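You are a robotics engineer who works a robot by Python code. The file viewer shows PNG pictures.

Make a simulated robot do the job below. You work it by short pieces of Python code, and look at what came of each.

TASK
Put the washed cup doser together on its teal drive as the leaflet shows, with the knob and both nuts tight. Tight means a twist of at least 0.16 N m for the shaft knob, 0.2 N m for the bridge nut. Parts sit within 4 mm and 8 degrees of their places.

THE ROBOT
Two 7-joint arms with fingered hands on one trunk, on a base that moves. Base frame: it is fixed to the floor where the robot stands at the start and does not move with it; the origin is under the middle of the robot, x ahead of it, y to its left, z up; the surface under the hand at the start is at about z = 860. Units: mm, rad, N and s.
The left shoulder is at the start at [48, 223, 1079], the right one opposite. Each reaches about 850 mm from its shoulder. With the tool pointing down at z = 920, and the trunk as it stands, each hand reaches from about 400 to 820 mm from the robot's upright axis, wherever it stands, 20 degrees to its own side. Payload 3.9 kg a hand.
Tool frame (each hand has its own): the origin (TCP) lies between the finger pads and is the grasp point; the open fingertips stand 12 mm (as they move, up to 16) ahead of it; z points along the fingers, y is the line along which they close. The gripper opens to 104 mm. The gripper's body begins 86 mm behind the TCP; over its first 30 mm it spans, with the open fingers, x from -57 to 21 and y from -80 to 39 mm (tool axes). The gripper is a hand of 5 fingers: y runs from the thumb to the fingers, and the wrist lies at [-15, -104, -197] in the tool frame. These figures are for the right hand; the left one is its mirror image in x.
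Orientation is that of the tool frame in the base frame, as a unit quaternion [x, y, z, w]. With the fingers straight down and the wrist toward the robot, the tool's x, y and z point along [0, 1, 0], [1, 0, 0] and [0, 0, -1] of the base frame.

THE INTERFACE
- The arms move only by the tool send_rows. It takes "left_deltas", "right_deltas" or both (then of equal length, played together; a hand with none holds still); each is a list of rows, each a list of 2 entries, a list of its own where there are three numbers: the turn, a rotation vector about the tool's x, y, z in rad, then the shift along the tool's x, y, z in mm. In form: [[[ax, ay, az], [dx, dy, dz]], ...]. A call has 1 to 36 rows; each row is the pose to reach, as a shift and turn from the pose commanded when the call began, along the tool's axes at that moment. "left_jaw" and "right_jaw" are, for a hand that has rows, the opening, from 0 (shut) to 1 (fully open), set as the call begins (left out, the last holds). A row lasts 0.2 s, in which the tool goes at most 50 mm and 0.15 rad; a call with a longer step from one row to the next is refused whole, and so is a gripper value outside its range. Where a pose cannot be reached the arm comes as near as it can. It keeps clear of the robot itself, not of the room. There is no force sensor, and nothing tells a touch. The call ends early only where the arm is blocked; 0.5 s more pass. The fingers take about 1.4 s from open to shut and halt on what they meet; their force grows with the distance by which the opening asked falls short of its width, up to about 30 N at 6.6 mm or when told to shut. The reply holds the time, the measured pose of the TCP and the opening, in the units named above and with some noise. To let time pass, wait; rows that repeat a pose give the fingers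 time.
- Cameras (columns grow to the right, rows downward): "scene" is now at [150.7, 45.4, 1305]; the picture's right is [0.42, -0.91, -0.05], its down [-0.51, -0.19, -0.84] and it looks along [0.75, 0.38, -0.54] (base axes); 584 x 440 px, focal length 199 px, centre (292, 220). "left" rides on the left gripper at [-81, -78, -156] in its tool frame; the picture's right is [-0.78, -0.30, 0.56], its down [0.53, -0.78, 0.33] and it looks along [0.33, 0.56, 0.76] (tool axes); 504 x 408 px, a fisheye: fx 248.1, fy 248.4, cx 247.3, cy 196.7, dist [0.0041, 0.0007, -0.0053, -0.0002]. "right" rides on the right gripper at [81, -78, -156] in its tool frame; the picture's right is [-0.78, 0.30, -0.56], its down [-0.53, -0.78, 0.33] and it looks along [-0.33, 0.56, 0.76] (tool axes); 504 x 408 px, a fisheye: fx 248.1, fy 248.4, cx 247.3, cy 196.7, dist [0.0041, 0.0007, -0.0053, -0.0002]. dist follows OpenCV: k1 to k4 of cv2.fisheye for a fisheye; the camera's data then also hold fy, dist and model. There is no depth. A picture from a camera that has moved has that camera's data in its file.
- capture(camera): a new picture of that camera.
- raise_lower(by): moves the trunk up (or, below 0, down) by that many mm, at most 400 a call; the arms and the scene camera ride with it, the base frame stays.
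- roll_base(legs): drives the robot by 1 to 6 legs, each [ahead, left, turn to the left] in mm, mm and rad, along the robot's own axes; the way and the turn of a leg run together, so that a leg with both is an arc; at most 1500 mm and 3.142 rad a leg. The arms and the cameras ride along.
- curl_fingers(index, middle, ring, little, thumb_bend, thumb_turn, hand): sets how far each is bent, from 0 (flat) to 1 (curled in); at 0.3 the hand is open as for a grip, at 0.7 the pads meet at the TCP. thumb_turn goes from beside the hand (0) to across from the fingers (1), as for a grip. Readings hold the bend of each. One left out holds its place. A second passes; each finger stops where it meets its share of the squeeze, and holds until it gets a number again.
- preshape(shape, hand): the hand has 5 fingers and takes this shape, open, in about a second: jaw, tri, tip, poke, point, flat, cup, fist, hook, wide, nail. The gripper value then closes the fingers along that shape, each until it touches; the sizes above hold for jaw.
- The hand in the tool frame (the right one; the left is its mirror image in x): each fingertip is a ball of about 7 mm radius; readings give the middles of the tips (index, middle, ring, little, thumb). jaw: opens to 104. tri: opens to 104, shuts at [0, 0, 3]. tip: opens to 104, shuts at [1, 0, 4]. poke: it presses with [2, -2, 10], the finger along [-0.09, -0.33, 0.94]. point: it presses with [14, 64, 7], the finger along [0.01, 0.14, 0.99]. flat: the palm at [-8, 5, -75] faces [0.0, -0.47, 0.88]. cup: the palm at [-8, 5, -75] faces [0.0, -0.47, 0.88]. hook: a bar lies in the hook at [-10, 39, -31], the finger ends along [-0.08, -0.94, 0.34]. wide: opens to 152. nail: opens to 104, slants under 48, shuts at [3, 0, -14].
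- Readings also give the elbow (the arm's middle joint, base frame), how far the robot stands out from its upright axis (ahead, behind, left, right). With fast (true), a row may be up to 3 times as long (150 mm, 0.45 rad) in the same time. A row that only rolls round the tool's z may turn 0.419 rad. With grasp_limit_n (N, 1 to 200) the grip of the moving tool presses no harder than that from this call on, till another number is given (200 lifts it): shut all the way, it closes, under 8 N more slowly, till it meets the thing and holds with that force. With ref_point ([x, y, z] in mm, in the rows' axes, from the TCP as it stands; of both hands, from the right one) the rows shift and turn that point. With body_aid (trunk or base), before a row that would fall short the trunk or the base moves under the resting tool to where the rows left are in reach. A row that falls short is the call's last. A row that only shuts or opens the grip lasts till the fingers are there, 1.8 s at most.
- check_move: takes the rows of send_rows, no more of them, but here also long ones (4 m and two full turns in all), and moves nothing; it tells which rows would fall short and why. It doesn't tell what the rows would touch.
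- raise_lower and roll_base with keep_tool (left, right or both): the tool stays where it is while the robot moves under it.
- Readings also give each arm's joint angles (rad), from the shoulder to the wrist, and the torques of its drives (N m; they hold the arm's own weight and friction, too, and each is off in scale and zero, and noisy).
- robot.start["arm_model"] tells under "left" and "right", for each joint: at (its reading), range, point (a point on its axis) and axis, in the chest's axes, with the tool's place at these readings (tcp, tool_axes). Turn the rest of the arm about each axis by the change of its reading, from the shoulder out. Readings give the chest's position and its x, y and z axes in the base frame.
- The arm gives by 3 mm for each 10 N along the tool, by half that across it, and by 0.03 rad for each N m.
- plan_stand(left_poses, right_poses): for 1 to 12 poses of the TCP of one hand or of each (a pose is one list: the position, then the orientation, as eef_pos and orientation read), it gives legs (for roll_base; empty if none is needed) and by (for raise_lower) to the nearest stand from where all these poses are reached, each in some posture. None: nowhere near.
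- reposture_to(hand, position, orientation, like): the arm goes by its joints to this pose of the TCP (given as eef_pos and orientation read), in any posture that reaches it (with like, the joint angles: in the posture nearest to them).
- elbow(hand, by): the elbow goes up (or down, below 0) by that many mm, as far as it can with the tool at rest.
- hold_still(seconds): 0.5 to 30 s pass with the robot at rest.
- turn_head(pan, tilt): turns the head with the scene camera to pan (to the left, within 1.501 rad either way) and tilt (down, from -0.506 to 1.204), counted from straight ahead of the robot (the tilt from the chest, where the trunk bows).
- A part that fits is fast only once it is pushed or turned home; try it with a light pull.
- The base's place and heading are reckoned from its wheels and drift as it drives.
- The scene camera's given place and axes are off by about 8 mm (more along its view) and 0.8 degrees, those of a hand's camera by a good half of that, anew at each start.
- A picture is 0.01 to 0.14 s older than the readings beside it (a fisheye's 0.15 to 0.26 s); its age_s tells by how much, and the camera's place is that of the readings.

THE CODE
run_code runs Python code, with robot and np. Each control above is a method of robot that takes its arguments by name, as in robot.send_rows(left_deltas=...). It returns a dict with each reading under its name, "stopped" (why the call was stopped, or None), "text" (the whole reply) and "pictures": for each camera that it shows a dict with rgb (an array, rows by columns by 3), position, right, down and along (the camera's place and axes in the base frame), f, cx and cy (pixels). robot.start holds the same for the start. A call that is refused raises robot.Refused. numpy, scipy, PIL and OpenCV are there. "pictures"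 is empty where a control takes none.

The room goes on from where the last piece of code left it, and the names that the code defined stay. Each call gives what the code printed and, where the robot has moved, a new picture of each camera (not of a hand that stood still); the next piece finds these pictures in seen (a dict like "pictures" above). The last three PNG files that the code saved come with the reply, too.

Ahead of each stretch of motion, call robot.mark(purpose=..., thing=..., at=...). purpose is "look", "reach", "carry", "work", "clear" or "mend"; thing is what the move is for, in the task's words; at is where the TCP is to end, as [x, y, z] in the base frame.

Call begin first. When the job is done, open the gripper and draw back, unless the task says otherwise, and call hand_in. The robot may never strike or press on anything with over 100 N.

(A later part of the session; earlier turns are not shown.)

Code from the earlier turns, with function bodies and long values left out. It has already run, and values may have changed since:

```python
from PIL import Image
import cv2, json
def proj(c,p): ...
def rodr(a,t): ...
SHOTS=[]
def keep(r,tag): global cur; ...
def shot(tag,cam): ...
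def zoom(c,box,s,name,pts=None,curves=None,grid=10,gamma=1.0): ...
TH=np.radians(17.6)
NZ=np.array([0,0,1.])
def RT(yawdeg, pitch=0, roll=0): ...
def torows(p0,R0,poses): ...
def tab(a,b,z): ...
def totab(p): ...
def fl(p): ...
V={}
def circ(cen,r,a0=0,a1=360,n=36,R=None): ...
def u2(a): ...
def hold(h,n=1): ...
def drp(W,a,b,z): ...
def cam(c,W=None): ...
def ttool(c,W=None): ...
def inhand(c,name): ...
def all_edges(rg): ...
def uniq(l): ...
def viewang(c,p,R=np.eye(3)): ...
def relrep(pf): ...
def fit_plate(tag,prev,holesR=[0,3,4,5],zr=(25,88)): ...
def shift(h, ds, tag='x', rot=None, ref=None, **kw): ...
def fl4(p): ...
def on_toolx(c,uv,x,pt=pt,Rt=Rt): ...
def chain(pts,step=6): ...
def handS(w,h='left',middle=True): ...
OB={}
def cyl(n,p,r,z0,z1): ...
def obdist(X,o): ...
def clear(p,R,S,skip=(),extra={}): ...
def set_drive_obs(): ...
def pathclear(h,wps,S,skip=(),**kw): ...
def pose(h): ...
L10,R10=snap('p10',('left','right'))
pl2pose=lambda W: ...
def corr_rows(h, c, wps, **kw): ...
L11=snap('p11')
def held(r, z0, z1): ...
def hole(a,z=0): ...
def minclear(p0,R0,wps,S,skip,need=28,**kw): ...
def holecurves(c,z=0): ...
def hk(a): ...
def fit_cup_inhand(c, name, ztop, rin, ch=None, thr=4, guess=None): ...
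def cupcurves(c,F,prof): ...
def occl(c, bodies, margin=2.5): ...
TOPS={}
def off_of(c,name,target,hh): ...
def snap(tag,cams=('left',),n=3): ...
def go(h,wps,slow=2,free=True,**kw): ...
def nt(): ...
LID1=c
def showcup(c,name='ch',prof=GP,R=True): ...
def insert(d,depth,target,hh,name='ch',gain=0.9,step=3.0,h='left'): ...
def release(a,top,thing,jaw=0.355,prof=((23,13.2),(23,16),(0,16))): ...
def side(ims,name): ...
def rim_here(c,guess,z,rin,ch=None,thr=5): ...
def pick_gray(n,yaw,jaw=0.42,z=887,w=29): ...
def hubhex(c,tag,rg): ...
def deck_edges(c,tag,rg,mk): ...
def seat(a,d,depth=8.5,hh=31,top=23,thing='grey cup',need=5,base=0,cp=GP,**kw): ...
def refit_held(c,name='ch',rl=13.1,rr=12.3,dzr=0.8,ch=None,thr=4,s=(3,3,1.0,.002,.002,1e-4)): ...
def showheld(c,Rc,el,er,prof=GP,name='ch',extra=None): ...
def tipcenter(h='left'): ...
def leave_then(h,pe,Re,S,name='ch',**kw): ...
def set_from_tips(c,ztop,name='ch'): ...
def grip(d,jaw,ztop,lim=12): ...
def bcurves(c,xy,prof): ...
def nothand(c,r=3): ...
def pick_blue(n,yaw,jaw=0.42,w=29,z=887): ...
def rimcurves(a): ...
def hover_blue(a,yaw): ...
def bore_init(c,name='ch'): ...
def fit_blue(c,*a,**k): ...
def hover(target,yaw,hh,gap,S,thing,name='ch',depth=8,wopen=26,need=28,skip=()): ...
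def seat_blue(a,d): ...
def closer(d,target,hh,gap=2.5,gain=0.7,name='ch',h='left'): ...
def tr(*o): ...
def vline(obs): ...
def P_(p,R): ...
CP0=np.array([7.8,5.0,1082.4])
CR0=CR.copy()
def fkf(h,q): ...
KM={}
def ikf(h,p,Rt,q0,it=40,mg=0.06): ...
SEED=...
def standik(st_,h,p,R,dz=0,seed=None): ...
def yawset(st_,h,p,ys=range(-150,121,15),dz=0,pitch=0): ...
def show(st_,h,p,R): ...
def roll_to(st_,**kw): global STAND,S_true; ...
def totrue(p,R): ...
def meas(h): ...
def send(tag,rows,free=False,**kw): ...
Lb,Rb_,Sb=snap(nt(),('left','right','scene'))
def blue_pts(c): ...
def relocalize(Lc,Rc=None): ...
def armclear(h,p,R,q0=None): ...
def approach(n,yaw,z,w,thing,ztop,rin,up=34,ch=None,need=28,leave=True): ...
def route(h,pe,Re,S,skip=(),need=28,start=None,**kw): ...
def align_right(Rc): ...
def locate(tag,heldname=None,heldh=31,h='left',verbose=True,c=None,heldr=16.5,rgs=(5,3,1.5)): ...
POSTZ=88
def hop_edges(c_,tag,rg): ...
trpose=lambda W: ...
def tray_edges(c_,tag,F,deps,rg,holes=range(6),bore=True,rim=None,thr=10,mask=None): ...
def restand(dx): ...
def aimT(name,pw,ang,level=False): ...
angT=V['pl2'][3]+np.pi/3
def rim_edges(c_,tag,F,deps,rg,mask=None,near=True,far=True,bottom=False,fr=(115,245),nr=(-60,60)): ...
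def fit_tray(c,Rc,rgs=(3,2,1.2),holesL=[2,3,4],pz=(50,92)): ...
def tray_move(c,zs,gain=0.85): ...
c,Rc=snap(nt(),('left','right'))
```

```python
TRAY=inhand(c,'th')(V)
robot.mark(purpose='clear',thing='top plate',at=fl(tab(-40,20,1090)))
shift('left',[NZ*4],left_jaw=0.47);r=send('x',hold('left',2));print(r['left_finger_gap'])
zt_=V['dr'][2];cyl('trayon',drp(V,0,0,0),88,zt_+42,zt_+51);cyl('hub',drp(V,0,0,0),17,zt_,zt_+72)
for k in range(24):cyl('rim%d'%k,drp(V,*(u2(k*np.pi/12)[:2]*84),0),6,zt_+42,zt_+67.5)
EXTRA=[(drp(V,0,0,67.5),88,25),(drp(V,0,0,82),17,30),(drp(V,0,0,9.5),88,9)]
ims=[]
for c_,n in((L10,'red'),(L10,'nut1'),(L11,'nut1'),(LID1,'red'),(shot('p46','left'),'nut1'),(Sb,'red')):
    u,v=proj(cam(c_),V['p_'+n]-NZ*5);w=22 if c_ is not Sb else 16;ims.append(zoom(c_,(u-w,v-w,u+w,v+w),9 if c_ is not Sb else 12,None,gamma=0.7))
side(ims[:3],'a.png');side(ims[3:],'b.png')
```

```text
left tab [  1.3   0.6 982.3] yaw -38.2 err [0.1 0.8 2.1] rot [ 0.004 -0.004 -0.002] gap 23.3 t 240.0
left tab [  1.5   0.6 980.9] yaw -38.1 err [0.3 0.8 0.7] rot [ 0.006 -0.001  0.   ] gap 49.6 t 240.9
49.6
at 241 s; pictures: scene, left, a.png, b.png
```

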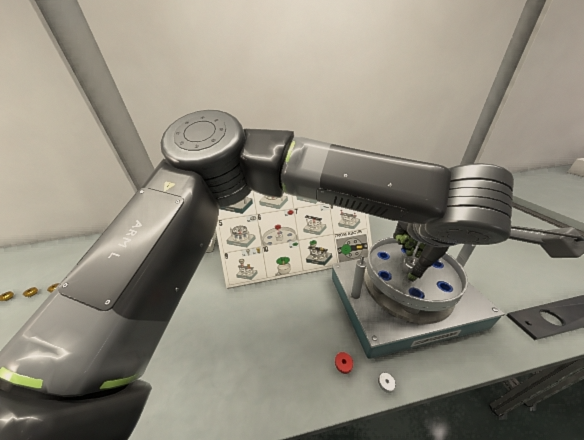

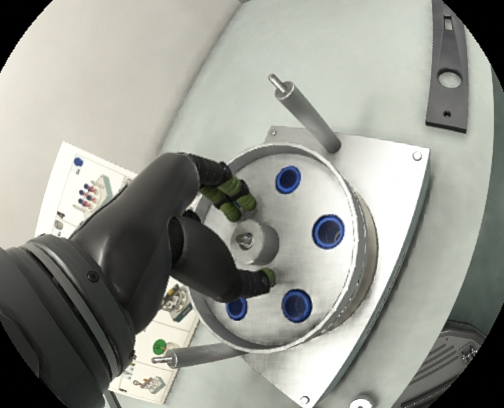

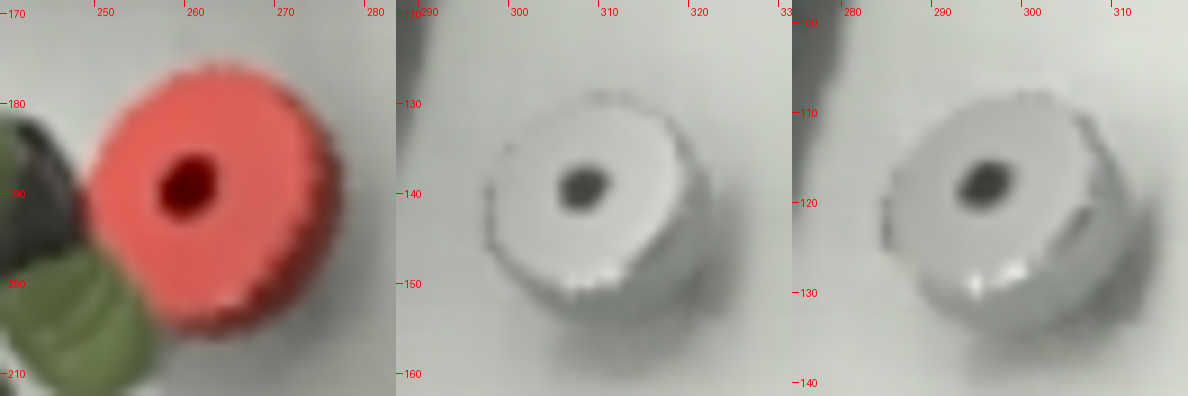

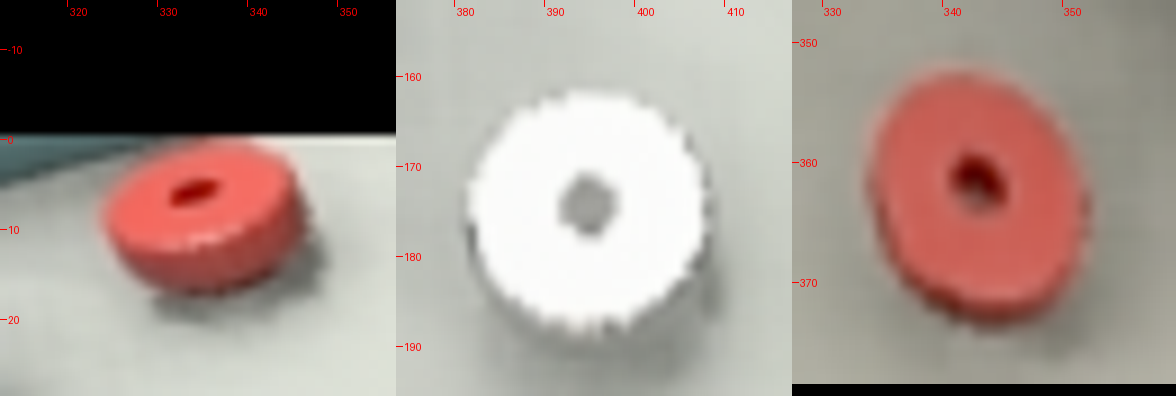

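```python
import inspect
print(cur['text'] if 'text' in cur else cur)
for k,o in OB.items(): print(k, o[0], totab([*o[1][:2],0])[:2].round() if o[0]=='c' else '', [np.round(x,0) for x in o[2:]] if o[0]=='c' else o[1:])
print([k for k in V if not k.startswith('e_')])
```

```text
clock: 240.9
left_eef_pos: [526.3, 236.3, 981.2]
left_orientation: [0.818, 0.573, 0.049, -0.018]
left_finger_gap: 49.6
left_shape: tri
left_bend: [0.51, 0.51, 0.95, 0.96, 0.52, 1.0]
left_fingertips: [[-8.5, 32.3, 4.6], [7.8, 32.5, 3.7], [25.0, -6.6, -56.1], [36.0, -8.0, -61.9], [0.0, -32.9, 2.7]]
left_joint angles: [2.176, 0.131, -1.782, 1.679, 1.335, -1.403, 1.489]
left_joint torques: [14.68, 1.01, 8.73, -2.6, -0.88, 0.11, 0.04]
left_elbow: [456.6, 568.9, 1226.0]
right_eef_pos: [385.1, -36.2, 973.0]
right_orientation: [0.756, 0.597, 0.265, -0.048]
right_finger_gap: 103.6
right_shape: jaw
right_bend: [0.3, 0.3, 0.3, 0.3, 0.3, 0.97]
right_fingertips: [[6.6, 57.7, 3.1], [-10.8, 58.7, 3.9], [-28.4, 58.8, -0.1], [-43.5, 57.0, -19.0], [0.1, -58.6, 1.6]]
right_joint angles: [1.876, 1.724, -1.606, 2.101, -1.422, 0.7, -2.693]
right_joint torques: [3.39, -1.19, 5.6, -1.61, -0.01, -0.96, 0.2]
right_elbow: [-81.6, -100.5, 1069.7]
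left joints allow a turn about the tool's z of: [2.618, -1.396]
trunk travel left (down, up): [-198.0, 194.0]
robot x, y, heading: [59.3, 432.2, -0.289]
stands out: [571.0, 416.0, 301.0, 614.0]
chest position: [67.0, 426.1, 1082.2]
chest axes: [[0.9491, -0.2849, -0.1344], [0.2878, 0.9577, 0.0022], [0.1281, -0.0408, 0.9909]]
head pan, tilt: [0.436, 0.452]
drive b  (array([525.776, 234.72 , 886.591]), array([[ 0.954, -0.301,  0.   ],
       [ 0.301,  0.954,  0.   ],
       [ 0.   ,  0.   ,  1.   ]]), array([100, 138,  27]))
postL c [  0. 118.] [np.int64(9), np.float64(914.0), np.float64(1012.0)]
postLs c [  0. 118.] [np.int64(3), np.float64(914.0), np.float64(1031.0)]
postR c [  -0. -118.] [np.int64(9), np.float64(914.0), np.float64(1012.0)]
postRs c [  -0. -118.] [np.int64(3), np.float64(914.0), np.float64(1031.0)]
shaft c [-0. -0.] [np.float64(8.0), np.float64(914.0), np.float64(982.0)]
stud c [-0. -0.] [np.int64(4), np.float64(914.0), np.float64(996.0)]
hub c [-0.  0.] [np.int64(17), np.float64(913.0), np.float64(985.0)]
leaflet b  (array([652.926, 508.961, 993.24 ]), array([[ 0.835, -0.302,  0.46 ],
       [ 0.265,  0.953,  0.141],
       [-0.481,  0.   ,  0.876]]), array([  3.   , 192.   , 150.119]))
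red c [-97. 181.] [np.int64(16), np.int64(860), np.int64(877)]
nut1 c [-140.  122.] [np.int64(13), np.int64(860), np.int64(877)]
plate c [0. 1.] [np.float64(88.0), np.int64(913), np.int64(923)]
c30 c [52. 31.] [np.float64(16.0), np.int64(913), np.float64(964.0)]
c90 c [-0. 60.] [np.float64(16.0), np.int64(913), np.float64(964.0)]
c330 c [ 52. -29.] [np.float64(16.0), np.int64(913), np.float64(964.0)]
c270 c [  1. -59.] [np.float64(16.0), np.int64(913), np.float64(964.0)]
c150 c [-52.  30.] [np.float64(16.0), np.int64(913), np.float64(964.0)]
c210 c [-51. -30.] [np.float64(16.0), np.int64(913), np.float64(964.0)]
rack b  (array([730.181, 847.387, 872.   ]), array([[ 0.954, -0.301,  0.   ],
       [ 0.301,  0.954,  0.   ],
       [ 0.   ,  0.   ,  1.   ]]), array([87, 51, 12]))
hop c [430. 523.] [np.int64(44), np.int64(965), np.int64(998)]
hop2 c [428. 523.] [np.int64(32), np.int64(945), np.int64(965)]
yel b  (array([681.265, 832.919, 908.   ]), array([[ 0.954, -0.301,  0.   ],
       [ 0.301,  0.954,  0.   ],
       [ 0.   ,  0.   ,  1.   ]]), array([10, 24, 26]))
nut2 c [449. 608.] [np.int64(13), np.int64(860), np.int64(876)]
lid c [428. 358.] [np.int64(42), np.int64(860), np.int64(870)]
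lidk c [428. 358.] [np.int64(10), np.int64(860), np.int64(888)]
wall b  (array([1071.983,  408.179, 1200.   ]), array([[ 0.954, -0.301,  0.   ],
       [ 0.301,  0.954,  0.   ],
       [ 0.   ,  0.   ,  1.   ]]), array([  50, 1500,  800]))
leafsup b  (array([740.245, 518.012, 940.   ]), array([[ 0.954, -0.301,  0.   ],
       [ 0.301,  0.954,  0.   ],
       [ 0.   ,  0.   ,  1.   ]]), array([ 30, 130,  80]))
hop3 c [428. 523.] [np.int64(19), np.int64(880), np.int64(945)]
trayon c [-0.  0.] [np.int64(88), np.float64(955.0), np.float64(964.0)]
rim0 c [84.  0.] [np.int64(6), np.float64(955.0), np.float64(981.0)]
rim1 c [81. 22.] [np.int64(6), np.float64(955.0), np.float64(981.0)]
rim2 c [73. 42.] [np.int64(6), np.float64(955.0), np.float64(981.0)]
rim3 c [59. 59.] [np.int64(6), np.float64(955.0), np.float64(981.0)]
rim4 c [42. 73.] [np.int64(6), np.float64(955.0), np.float64(981.0)]
rim5 c [22. 81.] [np.int64(6), np.float64(955.0), np.float64(981.0)]
rim6 c [ 0. 84.] [np.int64(6), np.float64(955.0), np.float64(981.0)]
rim7 c [-22.  81.] [np.int64(6), np.float64(955.0), np.float64(981.0)]
rim8 c [-42.  73.] [np.int64(6), np.float64(955.0), np.float64(981.0)]
rim9 c [-59.  60.] [np.int64(6), np.float64(955.0), np.float64(981.0)]
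rim10 c [-73.  42.] [np.int64(6), np.float64(955.0), np.float64(981.0)]
rim11 c [-81.  22.] [np.int64(6), np.float64(955.0), np.float64(981.0)]
rim12 c [-84.   0.] [np.int64(6), np.float64(955.0), np.float64(981.0)]
rim13 c [-81. -21.] [np.int64(6), np.float64(955.0), np.float64(981.0)]
rim14 c [-73. -42.] [np.int64(6), np.float64(955.0), np.float64(981.0)]
rim15 c [-60. -59.] [np.int64(6), np.float64(955.0), np.float64(981.0)]
rim16 c [-42. -73.] [np.int64(6), np.float64(955.0), np.float64(981.0)]
rim17 c [-22. -81.] [np.int64(6), np.float64(955.0), np.float64(981.0)]
rim18 c [ -0. -84.] [np.int64(6), np.float64(955.0), np.float64(981.0)]
rim19 c [ 22. -81.] [np.int64(6), np.float64(955.0), np.float64(981.0)]
rim20 c [ 42. -73.] [np.int64(6), np.float64(955.0), np.float64(981.0)]
rim21 c [ 59. -59.] [np.int64(6), np.float64(955.0), np.float64(981.0)]
rim22 c [ 73. -42.] [np.int64(6), np.float64(955.0), np.float64(981.0)]
rim23 c [ 81. -22.] [np.int64(6), np.float64(955.0), np.float64(981.0)]
['c_scene', 'c_left', 'c_right', 's0', 's1', 'p_red', 'p_nut1', 'p_hub', 'p_h1', 'p_h2', 'p_h3', 'p_h4', 'p_h5', 'p_h6', 'p_g1', 'p_g2', 'p_g3', 'p_g4', 'p_g5', 'p_g6', 'p_b1', 'p_b2', 'p_b3', 'p_b4', 'p_b5', 'p_b6', 'p_tray', 'p_nut2', 'p_hop', 'p_yel', 'p_leafBL', 'p_leafTL', 'p_cornFL', 'p_screwFL', 'p_postL', 'p_postR', 'p_shaft', 'pl', 'pld', 'gd', 'bd', 'g1', 'g2', 'g3', 'g4', 'g5', 'g6', 'b1', 'b2', 'b3', 'b4', 'plh', 'dr', 'drd', 'drb', 'plh5', 'plh6', 'plo', 'plhp7', 'plhp8', 'plhp9', 'pl2', 'ch1', 'ch', 'tmp', 'screws', 'bsp', 'p_lid', 's2', 'b5', 'b6', 'hop', 'tr', 'trd', 'trayxy', 'th', 'trr']
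at 241 s; pictures: none, as the robot has not moved
```

```python
Lc,Rc,Sc=snap(nt(),('left','right','scene'))
side([zoom(Lc,(0,0,504,408),2,None,grid=50),zoom(Rc,(0,0,504,408),2,None,grid=50)],'a.png')
zoom(Sc,(0,0,584,440),2,'b.png',grid=50)
print([(s['tag'],s['cam'],s['stand']) for s in SHOTS][:60])
```

```text
[('start', 'scene', 0), ('start', 'right', 0), ('start', 'left', 0), ('standA', 'scene', 1), ('standA', 'right', 1), ('standA', 'left', 1), ('p2', 'left', 1), ('p2', 'right', 1), ('p2', 'scene', 1), ('p3', 'left', 1), ('p4', 'left', 1), ('p5', 'left', 1), ('p5', 'right', 1), ('p6', 'left', 1), ('p6', 'right', 1), ('p7', 'left', 1), ('p7', 'right', 1), ('p8', 'left', 1), ('p8', 'right', 1), ('p9', 'left', 1), ('p9', 'right', 1), ('p9', 'scene', 1), ('p10', 'left', 1), ('p10', 'right', 1), ('p11', 'left', 1), ('p12', 'left', 1), ('p12', 'right', 1), ('p13', 'left', 1), ('p13', 'right', 1), ('p14', 'left', 1), ('p14', 'right', 1), ('p15', 'left', 1), ('p15', 'right', 1), ('p21', 'left', 1), ('p22', 'left', 1), ('p22', 'right', 1), ('p23', 'left', 1), ('p23', 'right', 1), ('p24', 'left', 1), ('p24', 'right', 1), ('p25', 'left', 1), ('p26', 'left', 1), ('p27', 'left', 1), ('p27', 'right', 1), ('p28', 'left', 1), ('p28', 'right', 1), ('p29', 'left', 1), ('p29', 'right', 1), ('p30', 'left', 1), ('p31', 'left', 1), ('p32', 'left', 1), ('p32', 'right', 1), ('p32', 'right', 1), ('p33', 'left', 1), ('p34', 'left', 1), ('p34', 'right', 1), ('p35', 'left', 1), ('p36', 'left', 1), ('p37', 'left', 1), ('p37', 'right', 1)]
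at 241 s; pictures: b.png
```

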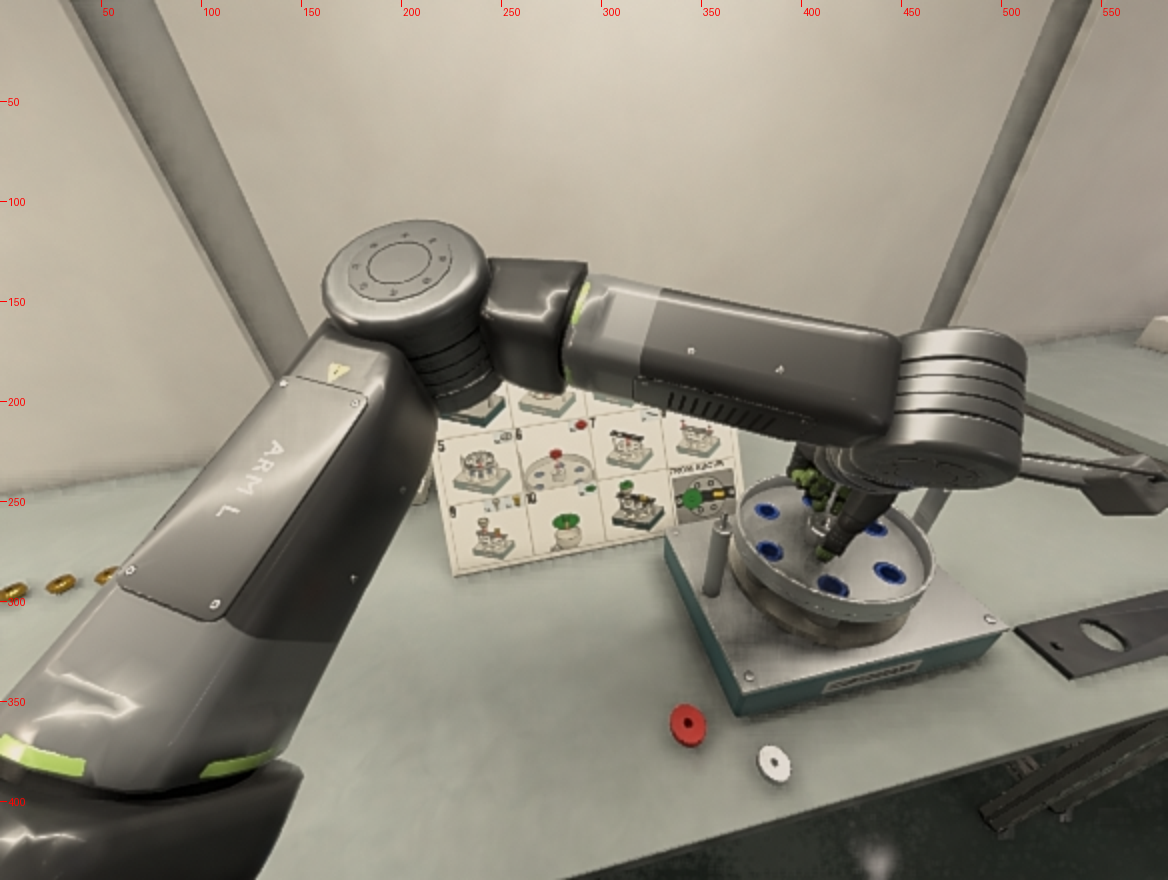

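```python
zoom(Lc,(0,0,504,408),2,'a.png',grid=50)
zoom(Rc,(0,0,504,408),2,'b.png',grid=50)
# find stored pictures that view the leaflet closely
best=[]
P=tab(200,200,990)
for s in SHOTS:
    if s['cam']=='scene':continue
    try:
        cc=cam(s) if 'eid' in s else s
    except Exception as e: continue
    d=P-cc['position'];z=d@cc['along']
    if z>0 and z/np.linalg.norm(d)>0.7: best.append((np.linalg.norm(d),s['tag'],s['cam'],round(z/np.linalg.norm(d),2)))
print(sorted(best)[:12])
```

```text
[(np.float64(233.97423444074735), 'p52', 'left', np.float64(0.78)), (np.float64(242.66491840587543), 'p51', 'left', np.float64(0.86)), (np.float64(247.03194377477448), 'p42', 'left', np.float64(0.76)), (np.float64(256.6622251279512), 'p40', 'left', np.float64(0.83)), (np.float64(324.3294541748875), 'p3', 'left', np.float64(0.72)), (np.float64(355.68842921164514), 'p2', 'left', np.float64(0.84)), (np.float64(361.9811234847018), 'p78', 'left', np.float64(0.85)), (np.float64(363.3432728687943), 'p77', 'left', np.float64(0.85)), (np.float64(373.17312037860654), 'p47', 'left', np.float64(0.75)), (np.float64(375.1486133166589), 'p76', 'left', np.float64(0.88)), (np.float64(377.80792426531383), 'p46', 'left', np.float64(0.81)), (np.float64(404.13987797859596), 'p5', 'left', np.float64(0.93))]
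at 241 s; pictures: a.png, b.png
```

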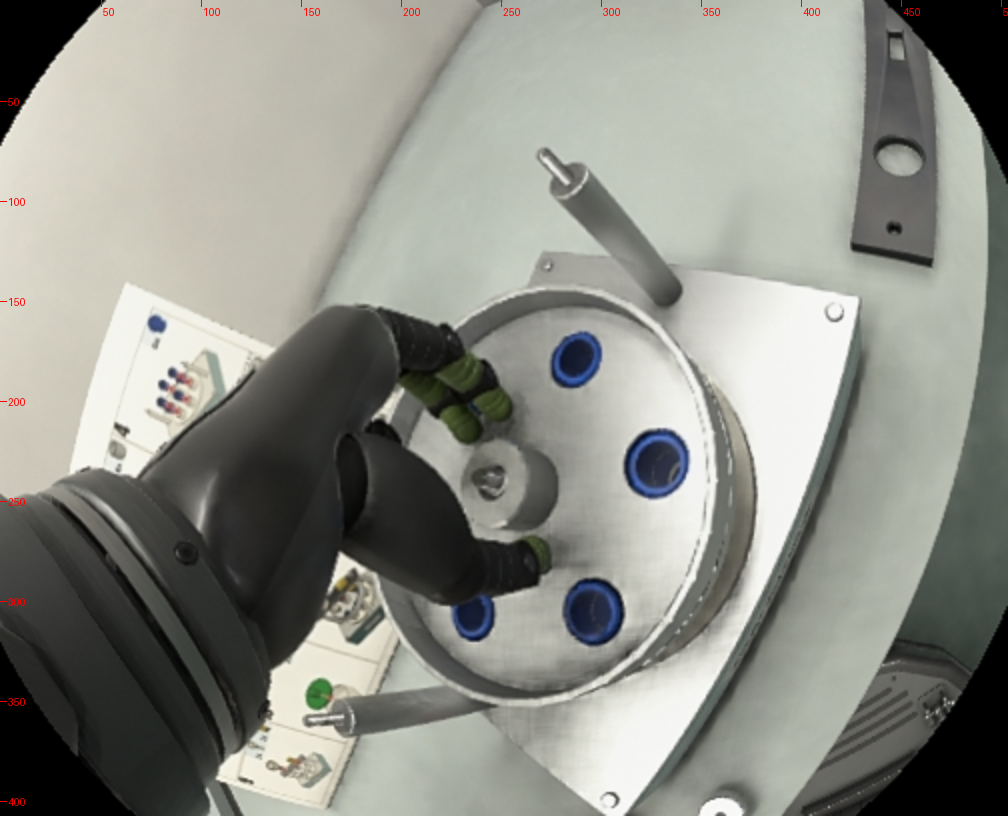

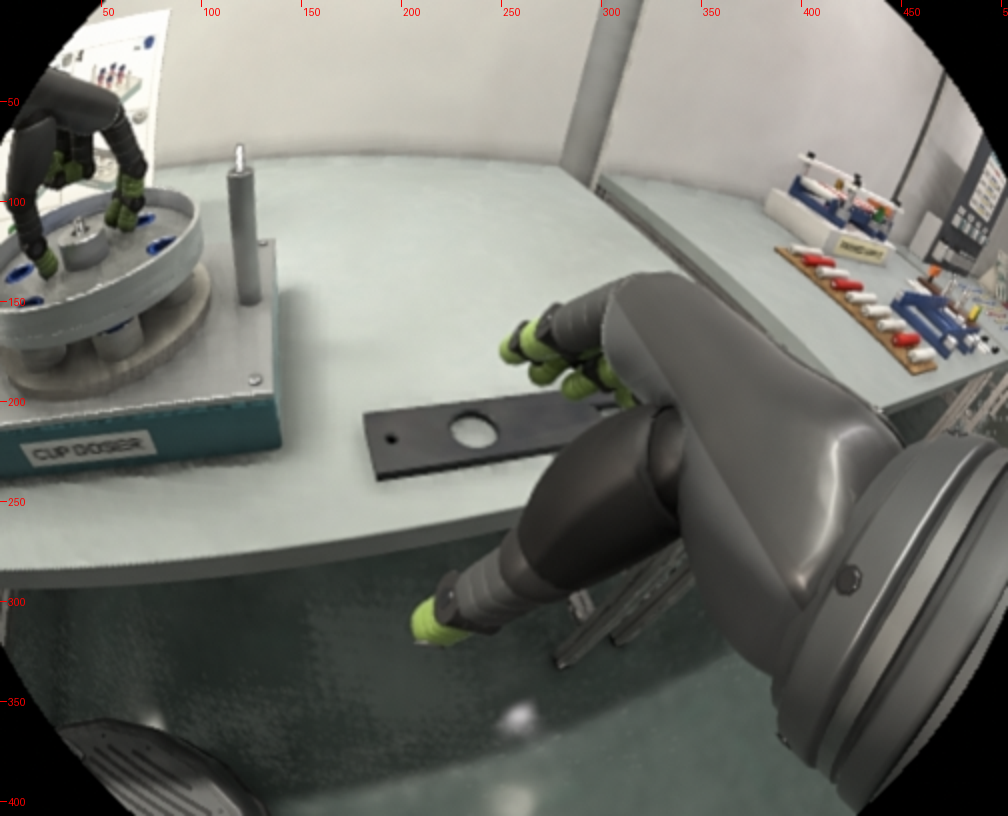

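```python
o=OB['leaflet'];cL,RL,hL=o[1],o[2],o[3]
def rectleaf(s,sc=2.6):
    cc=cam(s) if 'eid' in s else s
    ys=np.arange(hL[1]+15,-hL[1]-15,-1/sc);zs=np.arange(hL[2]+10,-hL[2]-10,-1/sc)
    Y,Z=np.meshgrid(ys,zs);P=cL+Y[...,None]*RL[:,1]+Z[...,None]*RL[:,2]-3*RL[:,0]
    uv=proj(cc,P.reshape(-1,3)).reshape(*Y.shape,2).astype(np.float32)
    return cv2.remap(np.asarray(s['rgb'],np.uint8),uv[...,0],uv[...,1],cv2.INTER_CUBIC)
for i,t in enumerate(['p52','p42','p2']):
    Image.fromarray(rectleaf(shot(t,'left'))).save('abc'[i]+'.png')
```

```text
at 241 s; pictures: a.png, b.png, c.png
```

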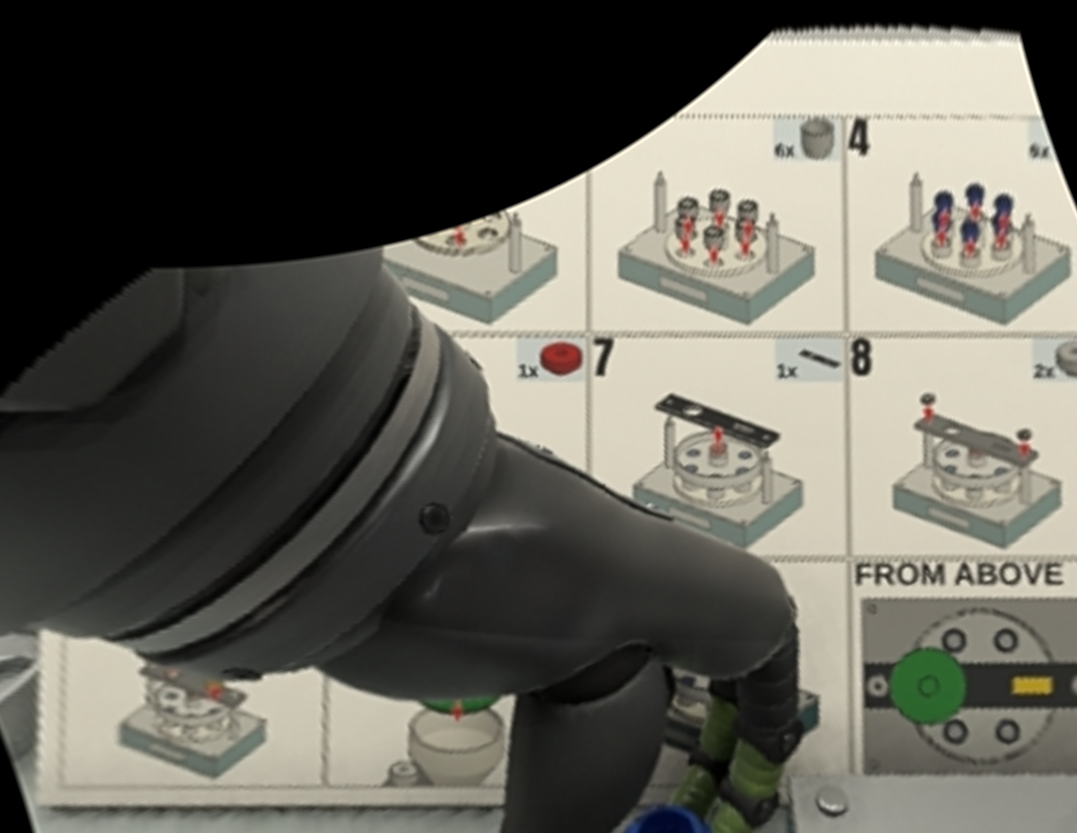

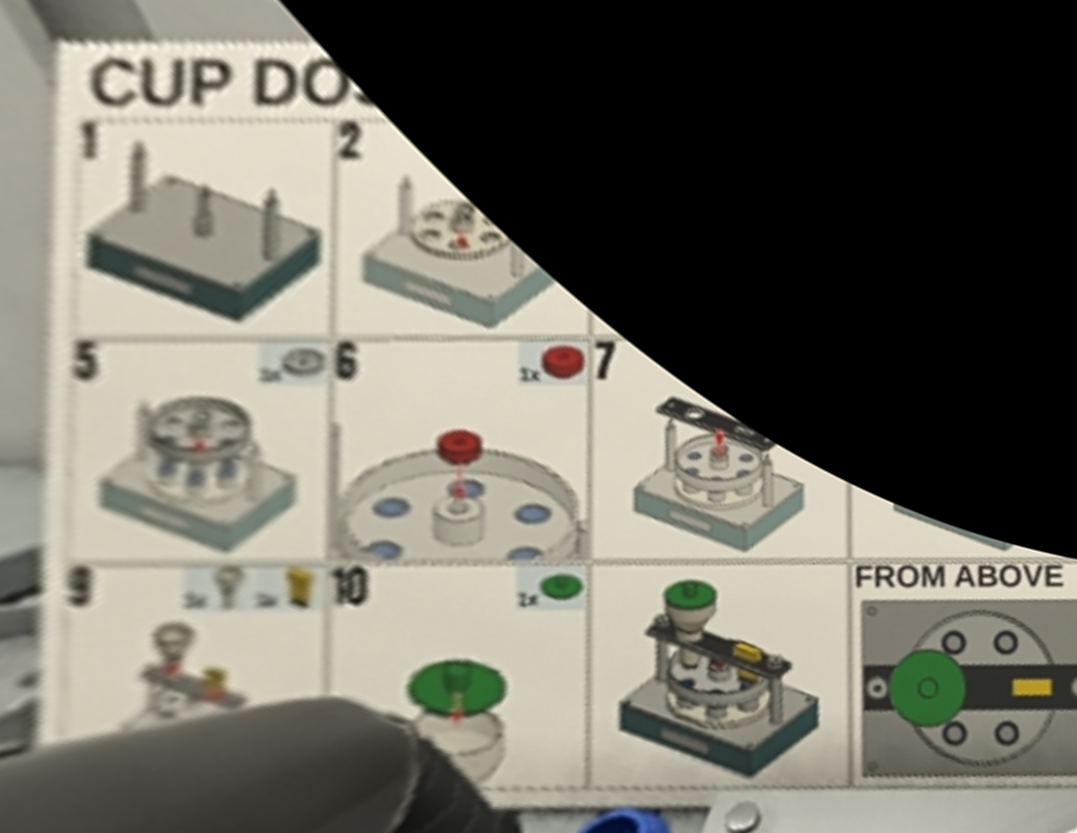

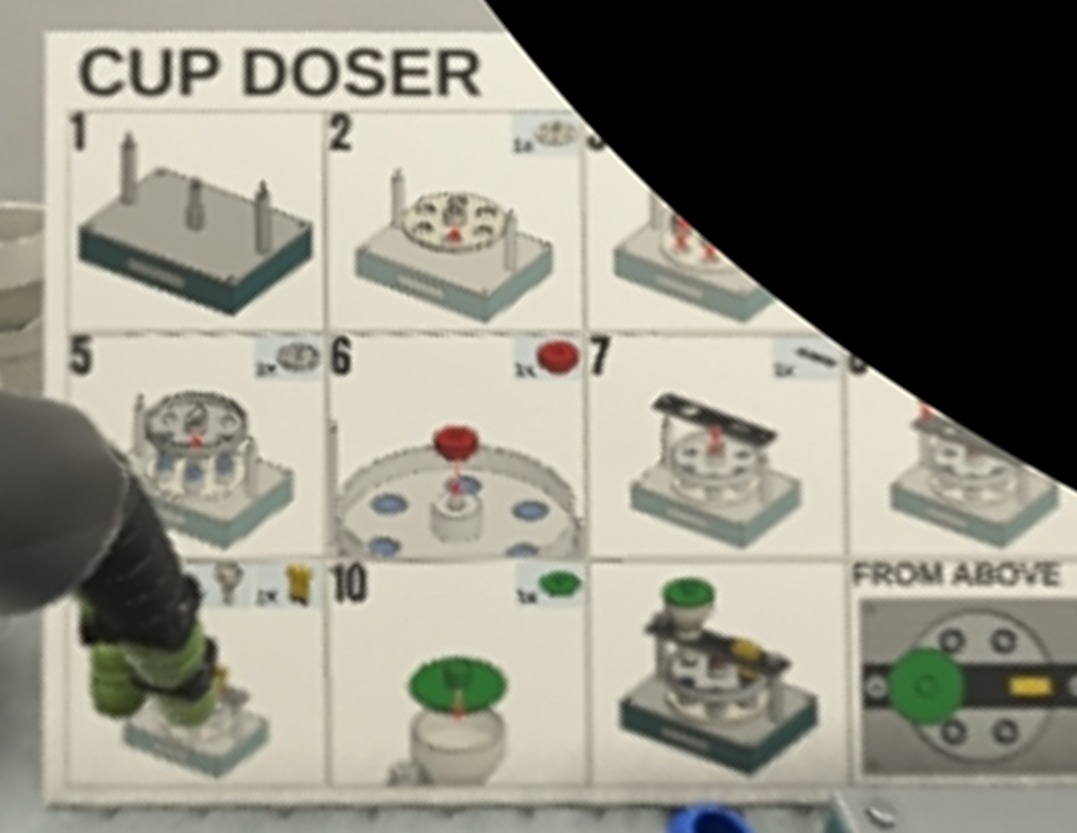

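```python
print({k:len(v) for k,v in SEED.items()})
for st in [(-513,70,0),(-513,136,0),(-530,40,0),(-500,20,0),(-520,60,-10),(-500,100,-15)]:
    print(st)
    for nm,h,p in [('knob','left',tab(-97,181,872)),('nut1','left',tab(-140,122,872)),('shaft','left',tab(0,0,992)),('postR','left',tab(0,-117.7,1025)),('postL','left',tab(0,117.7,1025)),('brpick','right',tab(-108,-325,872)),('brplace','right',tab(0,0,1020))]:
        print('  ',nm,yawset(st,h,p,ys=range(-180,121,10)))
```

```text
{'left': 2, 'right': 2, 'rightN': 2}
(-513, 70, 0)
   knob (-180, 100, 29)
   nut1 (-180, 100, 29)
   shaft (-150, 70, 23)
   postR (-110, 10, 13)
   postL (-150, 110, 27)
   brpick (-160, 70, 21)
   brplace (-120, 50, 18)
(-513, 136, 0)
   knob (-180, 110, 30)
   nut1 (-180, 80, 27)
   shaft (-130, 40, 18)
   postR (-70, -40, 4)
   postL (-150, 90, 25)
   brpick (-180, 50, 22)
   brplace (-120, 40, 17)
(-530, 40, 0)
   knob (-180, 100, 29)
   nut1 (-180, 100, 29)
   shaft (-140, 80, 23)
   postR (-110, 20, 14)
   postL (-150, 110, 27)
   brpick (-160, 60, 21)
   brplace (-100, 50, 16)
(-500, 20, 0)
   knob (-180, 100, 29)
   nut1 (-180, 100, 23)
   shaft (-160, 100, 27)
   postR (-130, 40, 18)
   postL (-160, 120, 29)
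   brpick (-180, 60, 22)
   brplace (-110, 50, 17)
(-520, 60, -10)
   knob (-180, 80, 24)
   nut1 (-180, 80, 20)
   shaft (-170, 100, 28)
   postR (-130, 40, 18)
   postL (-170, 120, 30)
   brpick (-180, 10, 20)
   brplace (-90, 40, 14)
(-500, 100, -15)
   knob (-180, 70, 17)
   nut1 (-180, 80, 18)
   shaft (-180, 100, 29)
   postR (-140, 40, 19)
   postL (-180, 110, 30)
   brpick (-180, 10, 20)
   brplace (-100, 40, 15)
at 241 s; pictures: none, as the robot has not moved
```

```python
print(SEED); print(KM['left']['rg'].T, KM['right']['rg'].T)
def crange(st,h,p,y0,q0=None,step=5,pitch=0):
    Rb=rodr(NZ,TH+np.radians(st[2]));cp=tab(st[0],st[1],0)+Rb@CP0;cr=Rb@CR0
    q0=np.array(cur[h+'_joint angles']) if q0 is None else q0
    q,e,_=ikf(h,cr.T@(p-cp),cr.T@RT(y0,pitch),q0,200)
    if e>4e-3:return None
    out=[]
    for s in(-step,step):
        y=y0;qq=q.copy()
        while abs(y-y0)<260:
            q2,e,_=ikf(h,cr.T@(p-cp),cr.T@RT(y+s,pitch),qq,60)
            if e>4e-3 or np.abs(q2-qq).max()>0.6:break
            qq=q2;y+=s
        out.append(y)
    return out,q.round(2).tolist()
for st in [(-513,70,0),(-500,20,0),(-490,50,0),(-480,60,-5),(-500,60,-10)]:
    print(st)
    for nm,h,p,y0 in [('knob','left',tab(-97,181,872),0),('nut1','left',tab(-140,122,872),0),('shaft','left',tab(0,0,992),-20),('postR','left',tab(0,-117.7,1025),-50),('brpick','right',tab(-108,-325,872),0),('brplace','right',tab(0,0,1020),0),('brhover','right',tab(0,0,1060),0)]:
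        print('  ',nm,crange(st,h,p,y0))
```

```text
{'left': [array([ 1.6,  0.6, -1.2,  1.7,  1.1, -1.4,  0.7]), array([ 1.2,  0.9, -0.6,  1. ,  1.3, -1. ,  0.3])], 'right': [array([ 1.5,  0.9, -1. ,  1.8, -1.7,  1.3, -2.5]), array([ 1.8,  1.3, -1.5,  2. , -1.5,  0.8, -2.6])], 'rightN': [array([ 1.6,  0.6, -1.2,  1.7,  1.1, -1.4,  0.7]), array([ 1.2,  1.3, -0.8,  1.7,  1.8, -1. , -0.4])]}
[[-1.152 -0.401 -2.566  0.035 -2.862 -2.007 -3.002]
 [ 2.967  2.566  2.566  2.513  2.862  2.007  3.002]] [[-1.152 -0.401 -2.566  0.035 -2.862 -2.007 -3.002]
 [ 2.967  2.566  2.566  2.513  2.862  2.007  3.002]]
(-513, 70, 0)
   knob ([-245, 105], [2.08, 0.66, -2.0, 2.34, 0.98, -1.32, 1.81])
   nut1 ([-260, 105], [2.08, 0.41, -1.95, 2.38, 1.05, -1.43, 2.05])
   shaft ([-150, 70], [2.11, 0.21, -1.71, 1.64, 1.37, -1.2, 1.17])
   postR ([-110, 10], [2.03, -0.07, -1.55, 1.2, 1.6, -1.1, 0.47])
   brpick ([-260, 15], [1.74, 1.68, -1.64, 2.22, -1.97, 1.01, -2.49])
   brplace ([-120, 50], [2.03, 0.54, -1.53, 1.86, -1.86, 1.53, -1.83])
   brhover ([-110, 50], [2.1, 0.52, -1.49, 1.79, -1.79, 1.57, -1.88])
(-500, 20, 0)
   knob ([-245, 100], [2.1, 0.86, -2.05, 2.44, 0.94, -1.29, 1.7])
   nut1 None
   shaft ([-165, 100], [2.13, 0.36, -1.72, 1.79, 1.37, -1.19, 1.18])
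   postR ([-130, 40], [2.05, 0.1, -1.57, 1.42, 1.6, -1.08, 0.53])
   brpick ([-260, 20], [1.74, 1.62, -1.64, 2.36, -2.07, 1.09, -2.28])
   brplace ([-110, 55], [2.05, 0.4, -1.53, 1.82, -1.86, 1.57, -1.73])
   brhover ([-100, 55], [2.11, 0.39, -1.49, 1.76, -1.79, 1.6, -1.79])
(-490, 50, 0)
   knob ([-250, 100], [2.1, 0.74, -2.02, 2.44, 0.96, -1.34, 1.82])
   nut1 None
   shaft ([-165, 85], [2.13, 0.28, -1.71, 1.77, 1.37, -1.21, 1.23])
   postR ([-125, 25], [2.05, 0.02, -1.56, 1.37, 1.58, -1.09, 0.56])
   brpick ([-260, 15], [1.74, 1.72, -1.64, 2.33, -2.01, 1.04, -2.41])
   brplace ([-125, 55], [2.05, 0.5, -1.51, 1.91, -1.85, 1.57, -1.74])
   brhover ([-110, 55], [2.11, 0.48, -1.48, 1.84, -1.78, 1.61, -1.8])
(-480, 60, -5)
   knob None
   nut1 None
   shaft ([-175, 100], [2.16, 0.35, -1.73, 1.86, 1.36, -1.25, 1.32])
   postR ([-140, 35], [2.07, 0.11, -1.59, 1.47, 1.55, -1.1, 0.67])
   brpick ([-260, 15], [1.75, 1.61, -1.65, 2.29, -1.99, 1.03, -2.44])
   brplace ([-125, 50], [2.05, 0.43, -1.52, 1.89, -1.84, 1.53, -1.77])
   brhover ([-110, 50], [2.12, 0.42, -1.48, 1.82, -1.77, 1.57, -1.83])
(-500, 60, -10)
   knob None
   nut1 None
   shaft ([-180, 110], [2.16, 0.45, -1.76, 1.87, 1.35, -1.26, 1.31])
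   postR ([-145, 50], [2.08, 0.21, -1.62, 1.49, 1.55, -1.1, 0.67])
   brpick ([-260, 15], [1.76, 1.4, -1.66, 2.17, -1.99, 1.02, -2.42])
   brplace ([-105, 45], [2.05, 0.31, -1.54, 1.74, -1.84, 1.46, -1.86])
   brhover ([-95, 45], [2.11, 0.3, -1.5, 1.67, -1.77, 1.5, -1.92])
at 241 s; pictures: none, as the robot has not moved
```

```python
robot.mark(purpose='clear',thing='top plate',at=fl(tab(0,0,1072)))
p0,R0=pose('left')
go('left',[(p0+[0,0,30],R0),(tab(0,0,1072),RT(-38))],slow=0)
robot.mark(purpose='reach',thing='shaft knob',at=fl(tab(-97,181,872)))
STA2=(-513,70,0)
r=roll_to(STA2)
Lc,Rc,Sc=snap(nt(),('left','right','scene'))
zoom(Lc,(0,0,504,408),2,'a.png',grid=50);zoom(Rc,(0,0,504,408),2,'b.png',grid=50);zoom(Sc,(0,0,584,440),2,'c.png',grid=50)
```

```text
left tab [   2.    -0.6 1071.5] yaw -38.1 err [ 2.  -0.6 -0.5] rot [ 0.003 -0.003 -0.002] gap 49.7 t 242.6
leg [ -48.072 -292.826] 0.6029612279562181
None [21.6, 139.0, 0.319] [-510.   61.    0.] [573.0, 416.0, 317.0, 615.0] [array([  -4.,   15., 1070.]), array([ -61., -286.,  973.])]
at 245 s; pictures: scene, right, left, a.png, b.png, c.png
```

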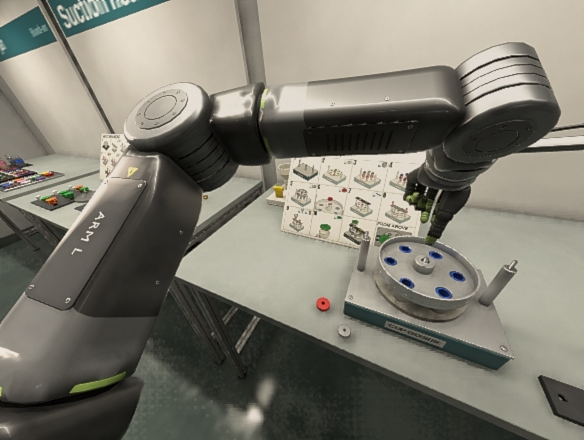

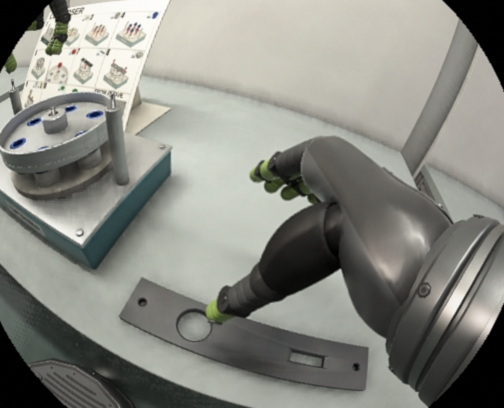

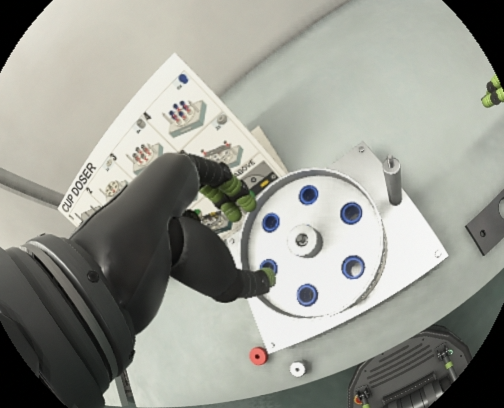

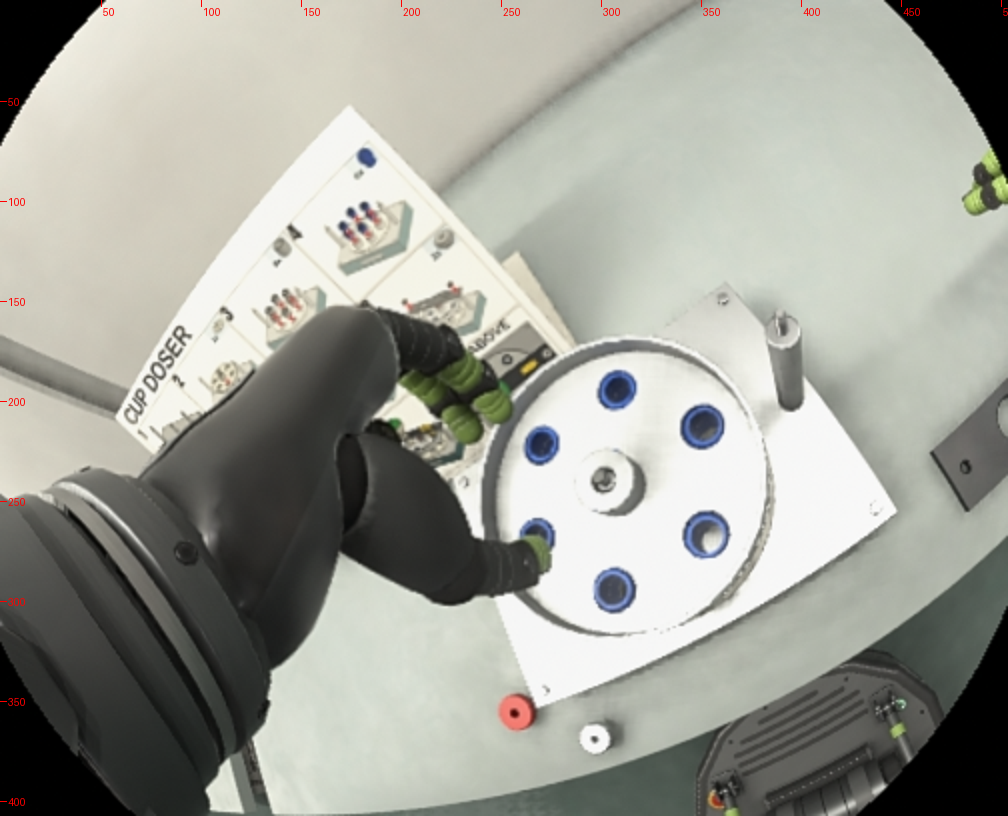

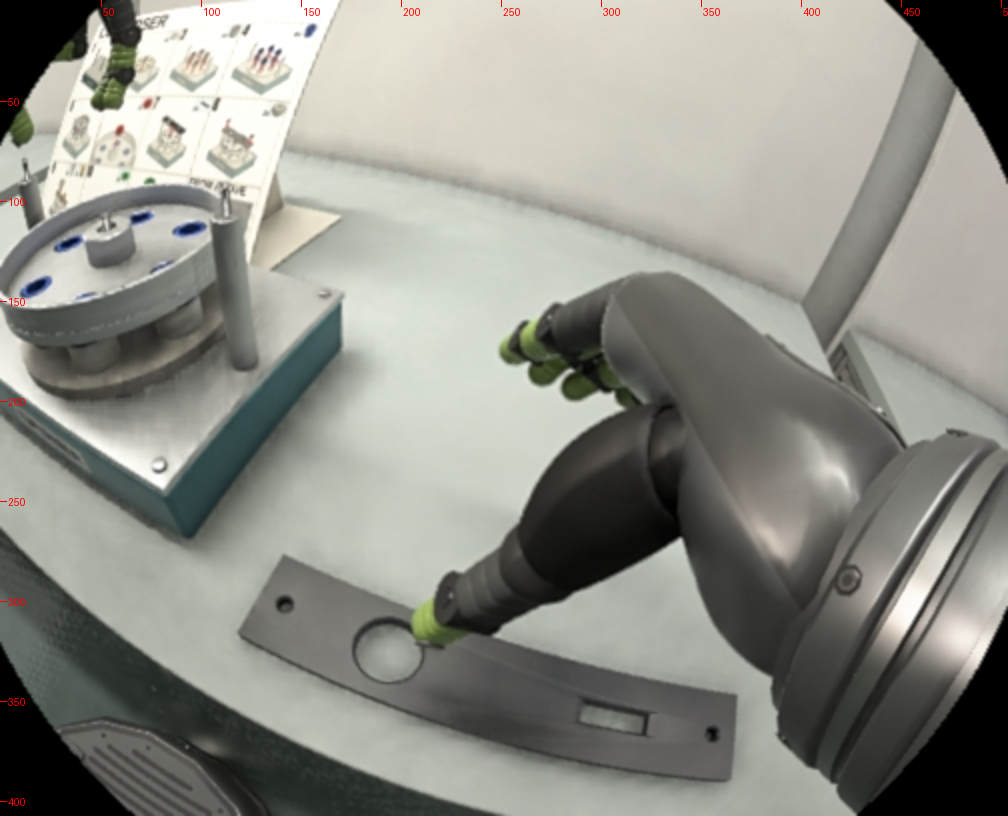

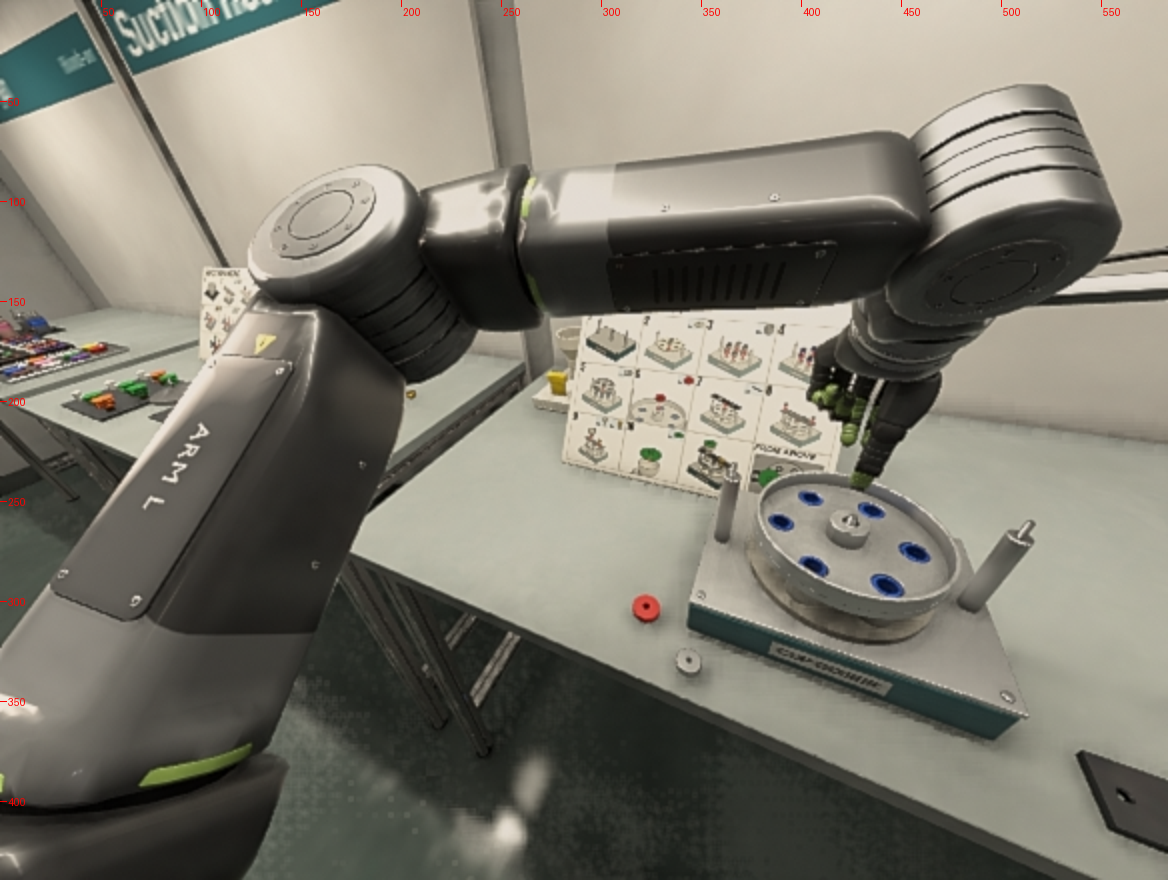

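```python
print(V['trd'],V['trr'],V['drd'],V['dr'],TRAY,EXTRA,POSTZ,TOPS)
def showdrive(c,box,s,name=None,extra=[],gamma=1.0):
    cc=cam(c);cv=[]
    for b in(1,-1):
        cv.append(proj(cc,circ(drp(V,0,b*117.7,97),8.8,0,359.9)[0]));cv.append(proj(cc,circ(drp(V,0,b*117.7,0),8.8,0,359.9)[0]))
        cv.append(proj(cc,np.array([drp(V,0,b*117.7,97),drp(V,0,b*117.7,116)])))
    cv.append(proj(cc,circ(drp(V,0,0,71.7),17,0,359.9)[0]))
    for a in range(30,360,60):cv.append(proj(cc,circ(hole(a,50.4),8.45,0,359.9)[0]))
    cv+=[proj(cc,x) for x in extra]
    return zoom(c,box,s,name,curves=cv,grid=20,gamma=gamma)
showdrive(Lc,(230,130,460,390),4,'a.png');showdrive(Rc,(0,70,200,280),5,'b.png');
```

```text
[60.024 13.039  7.21  21.313 17.    87.5   17.   ] [85.01  87.275 16.591  7.5  ] [117.558   8.747   6.788   9.797  98.     33.     68.      3.   ] [525.718 235.068 913.344   0.306] (array([525.589, 235.853, 963.764]), array([[ 0.659, -0.753,  0.001],
       [ 0.753,  0.659, -0.001],
       [ 0.   ,  0.001,  1.   ]])) [(array([525.718, 235.068, 980.844]), 88, 25), (array([525.718, 235.068, 995.344]), 17, 30), (array([525.718, 235.068, 922.844]), 88, 9)] 88 {30: 41, 90: 41, 330: 41, 270: 41, 150: 41, 210: 41}
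at 245 s; pictures: a.png, b.png
```

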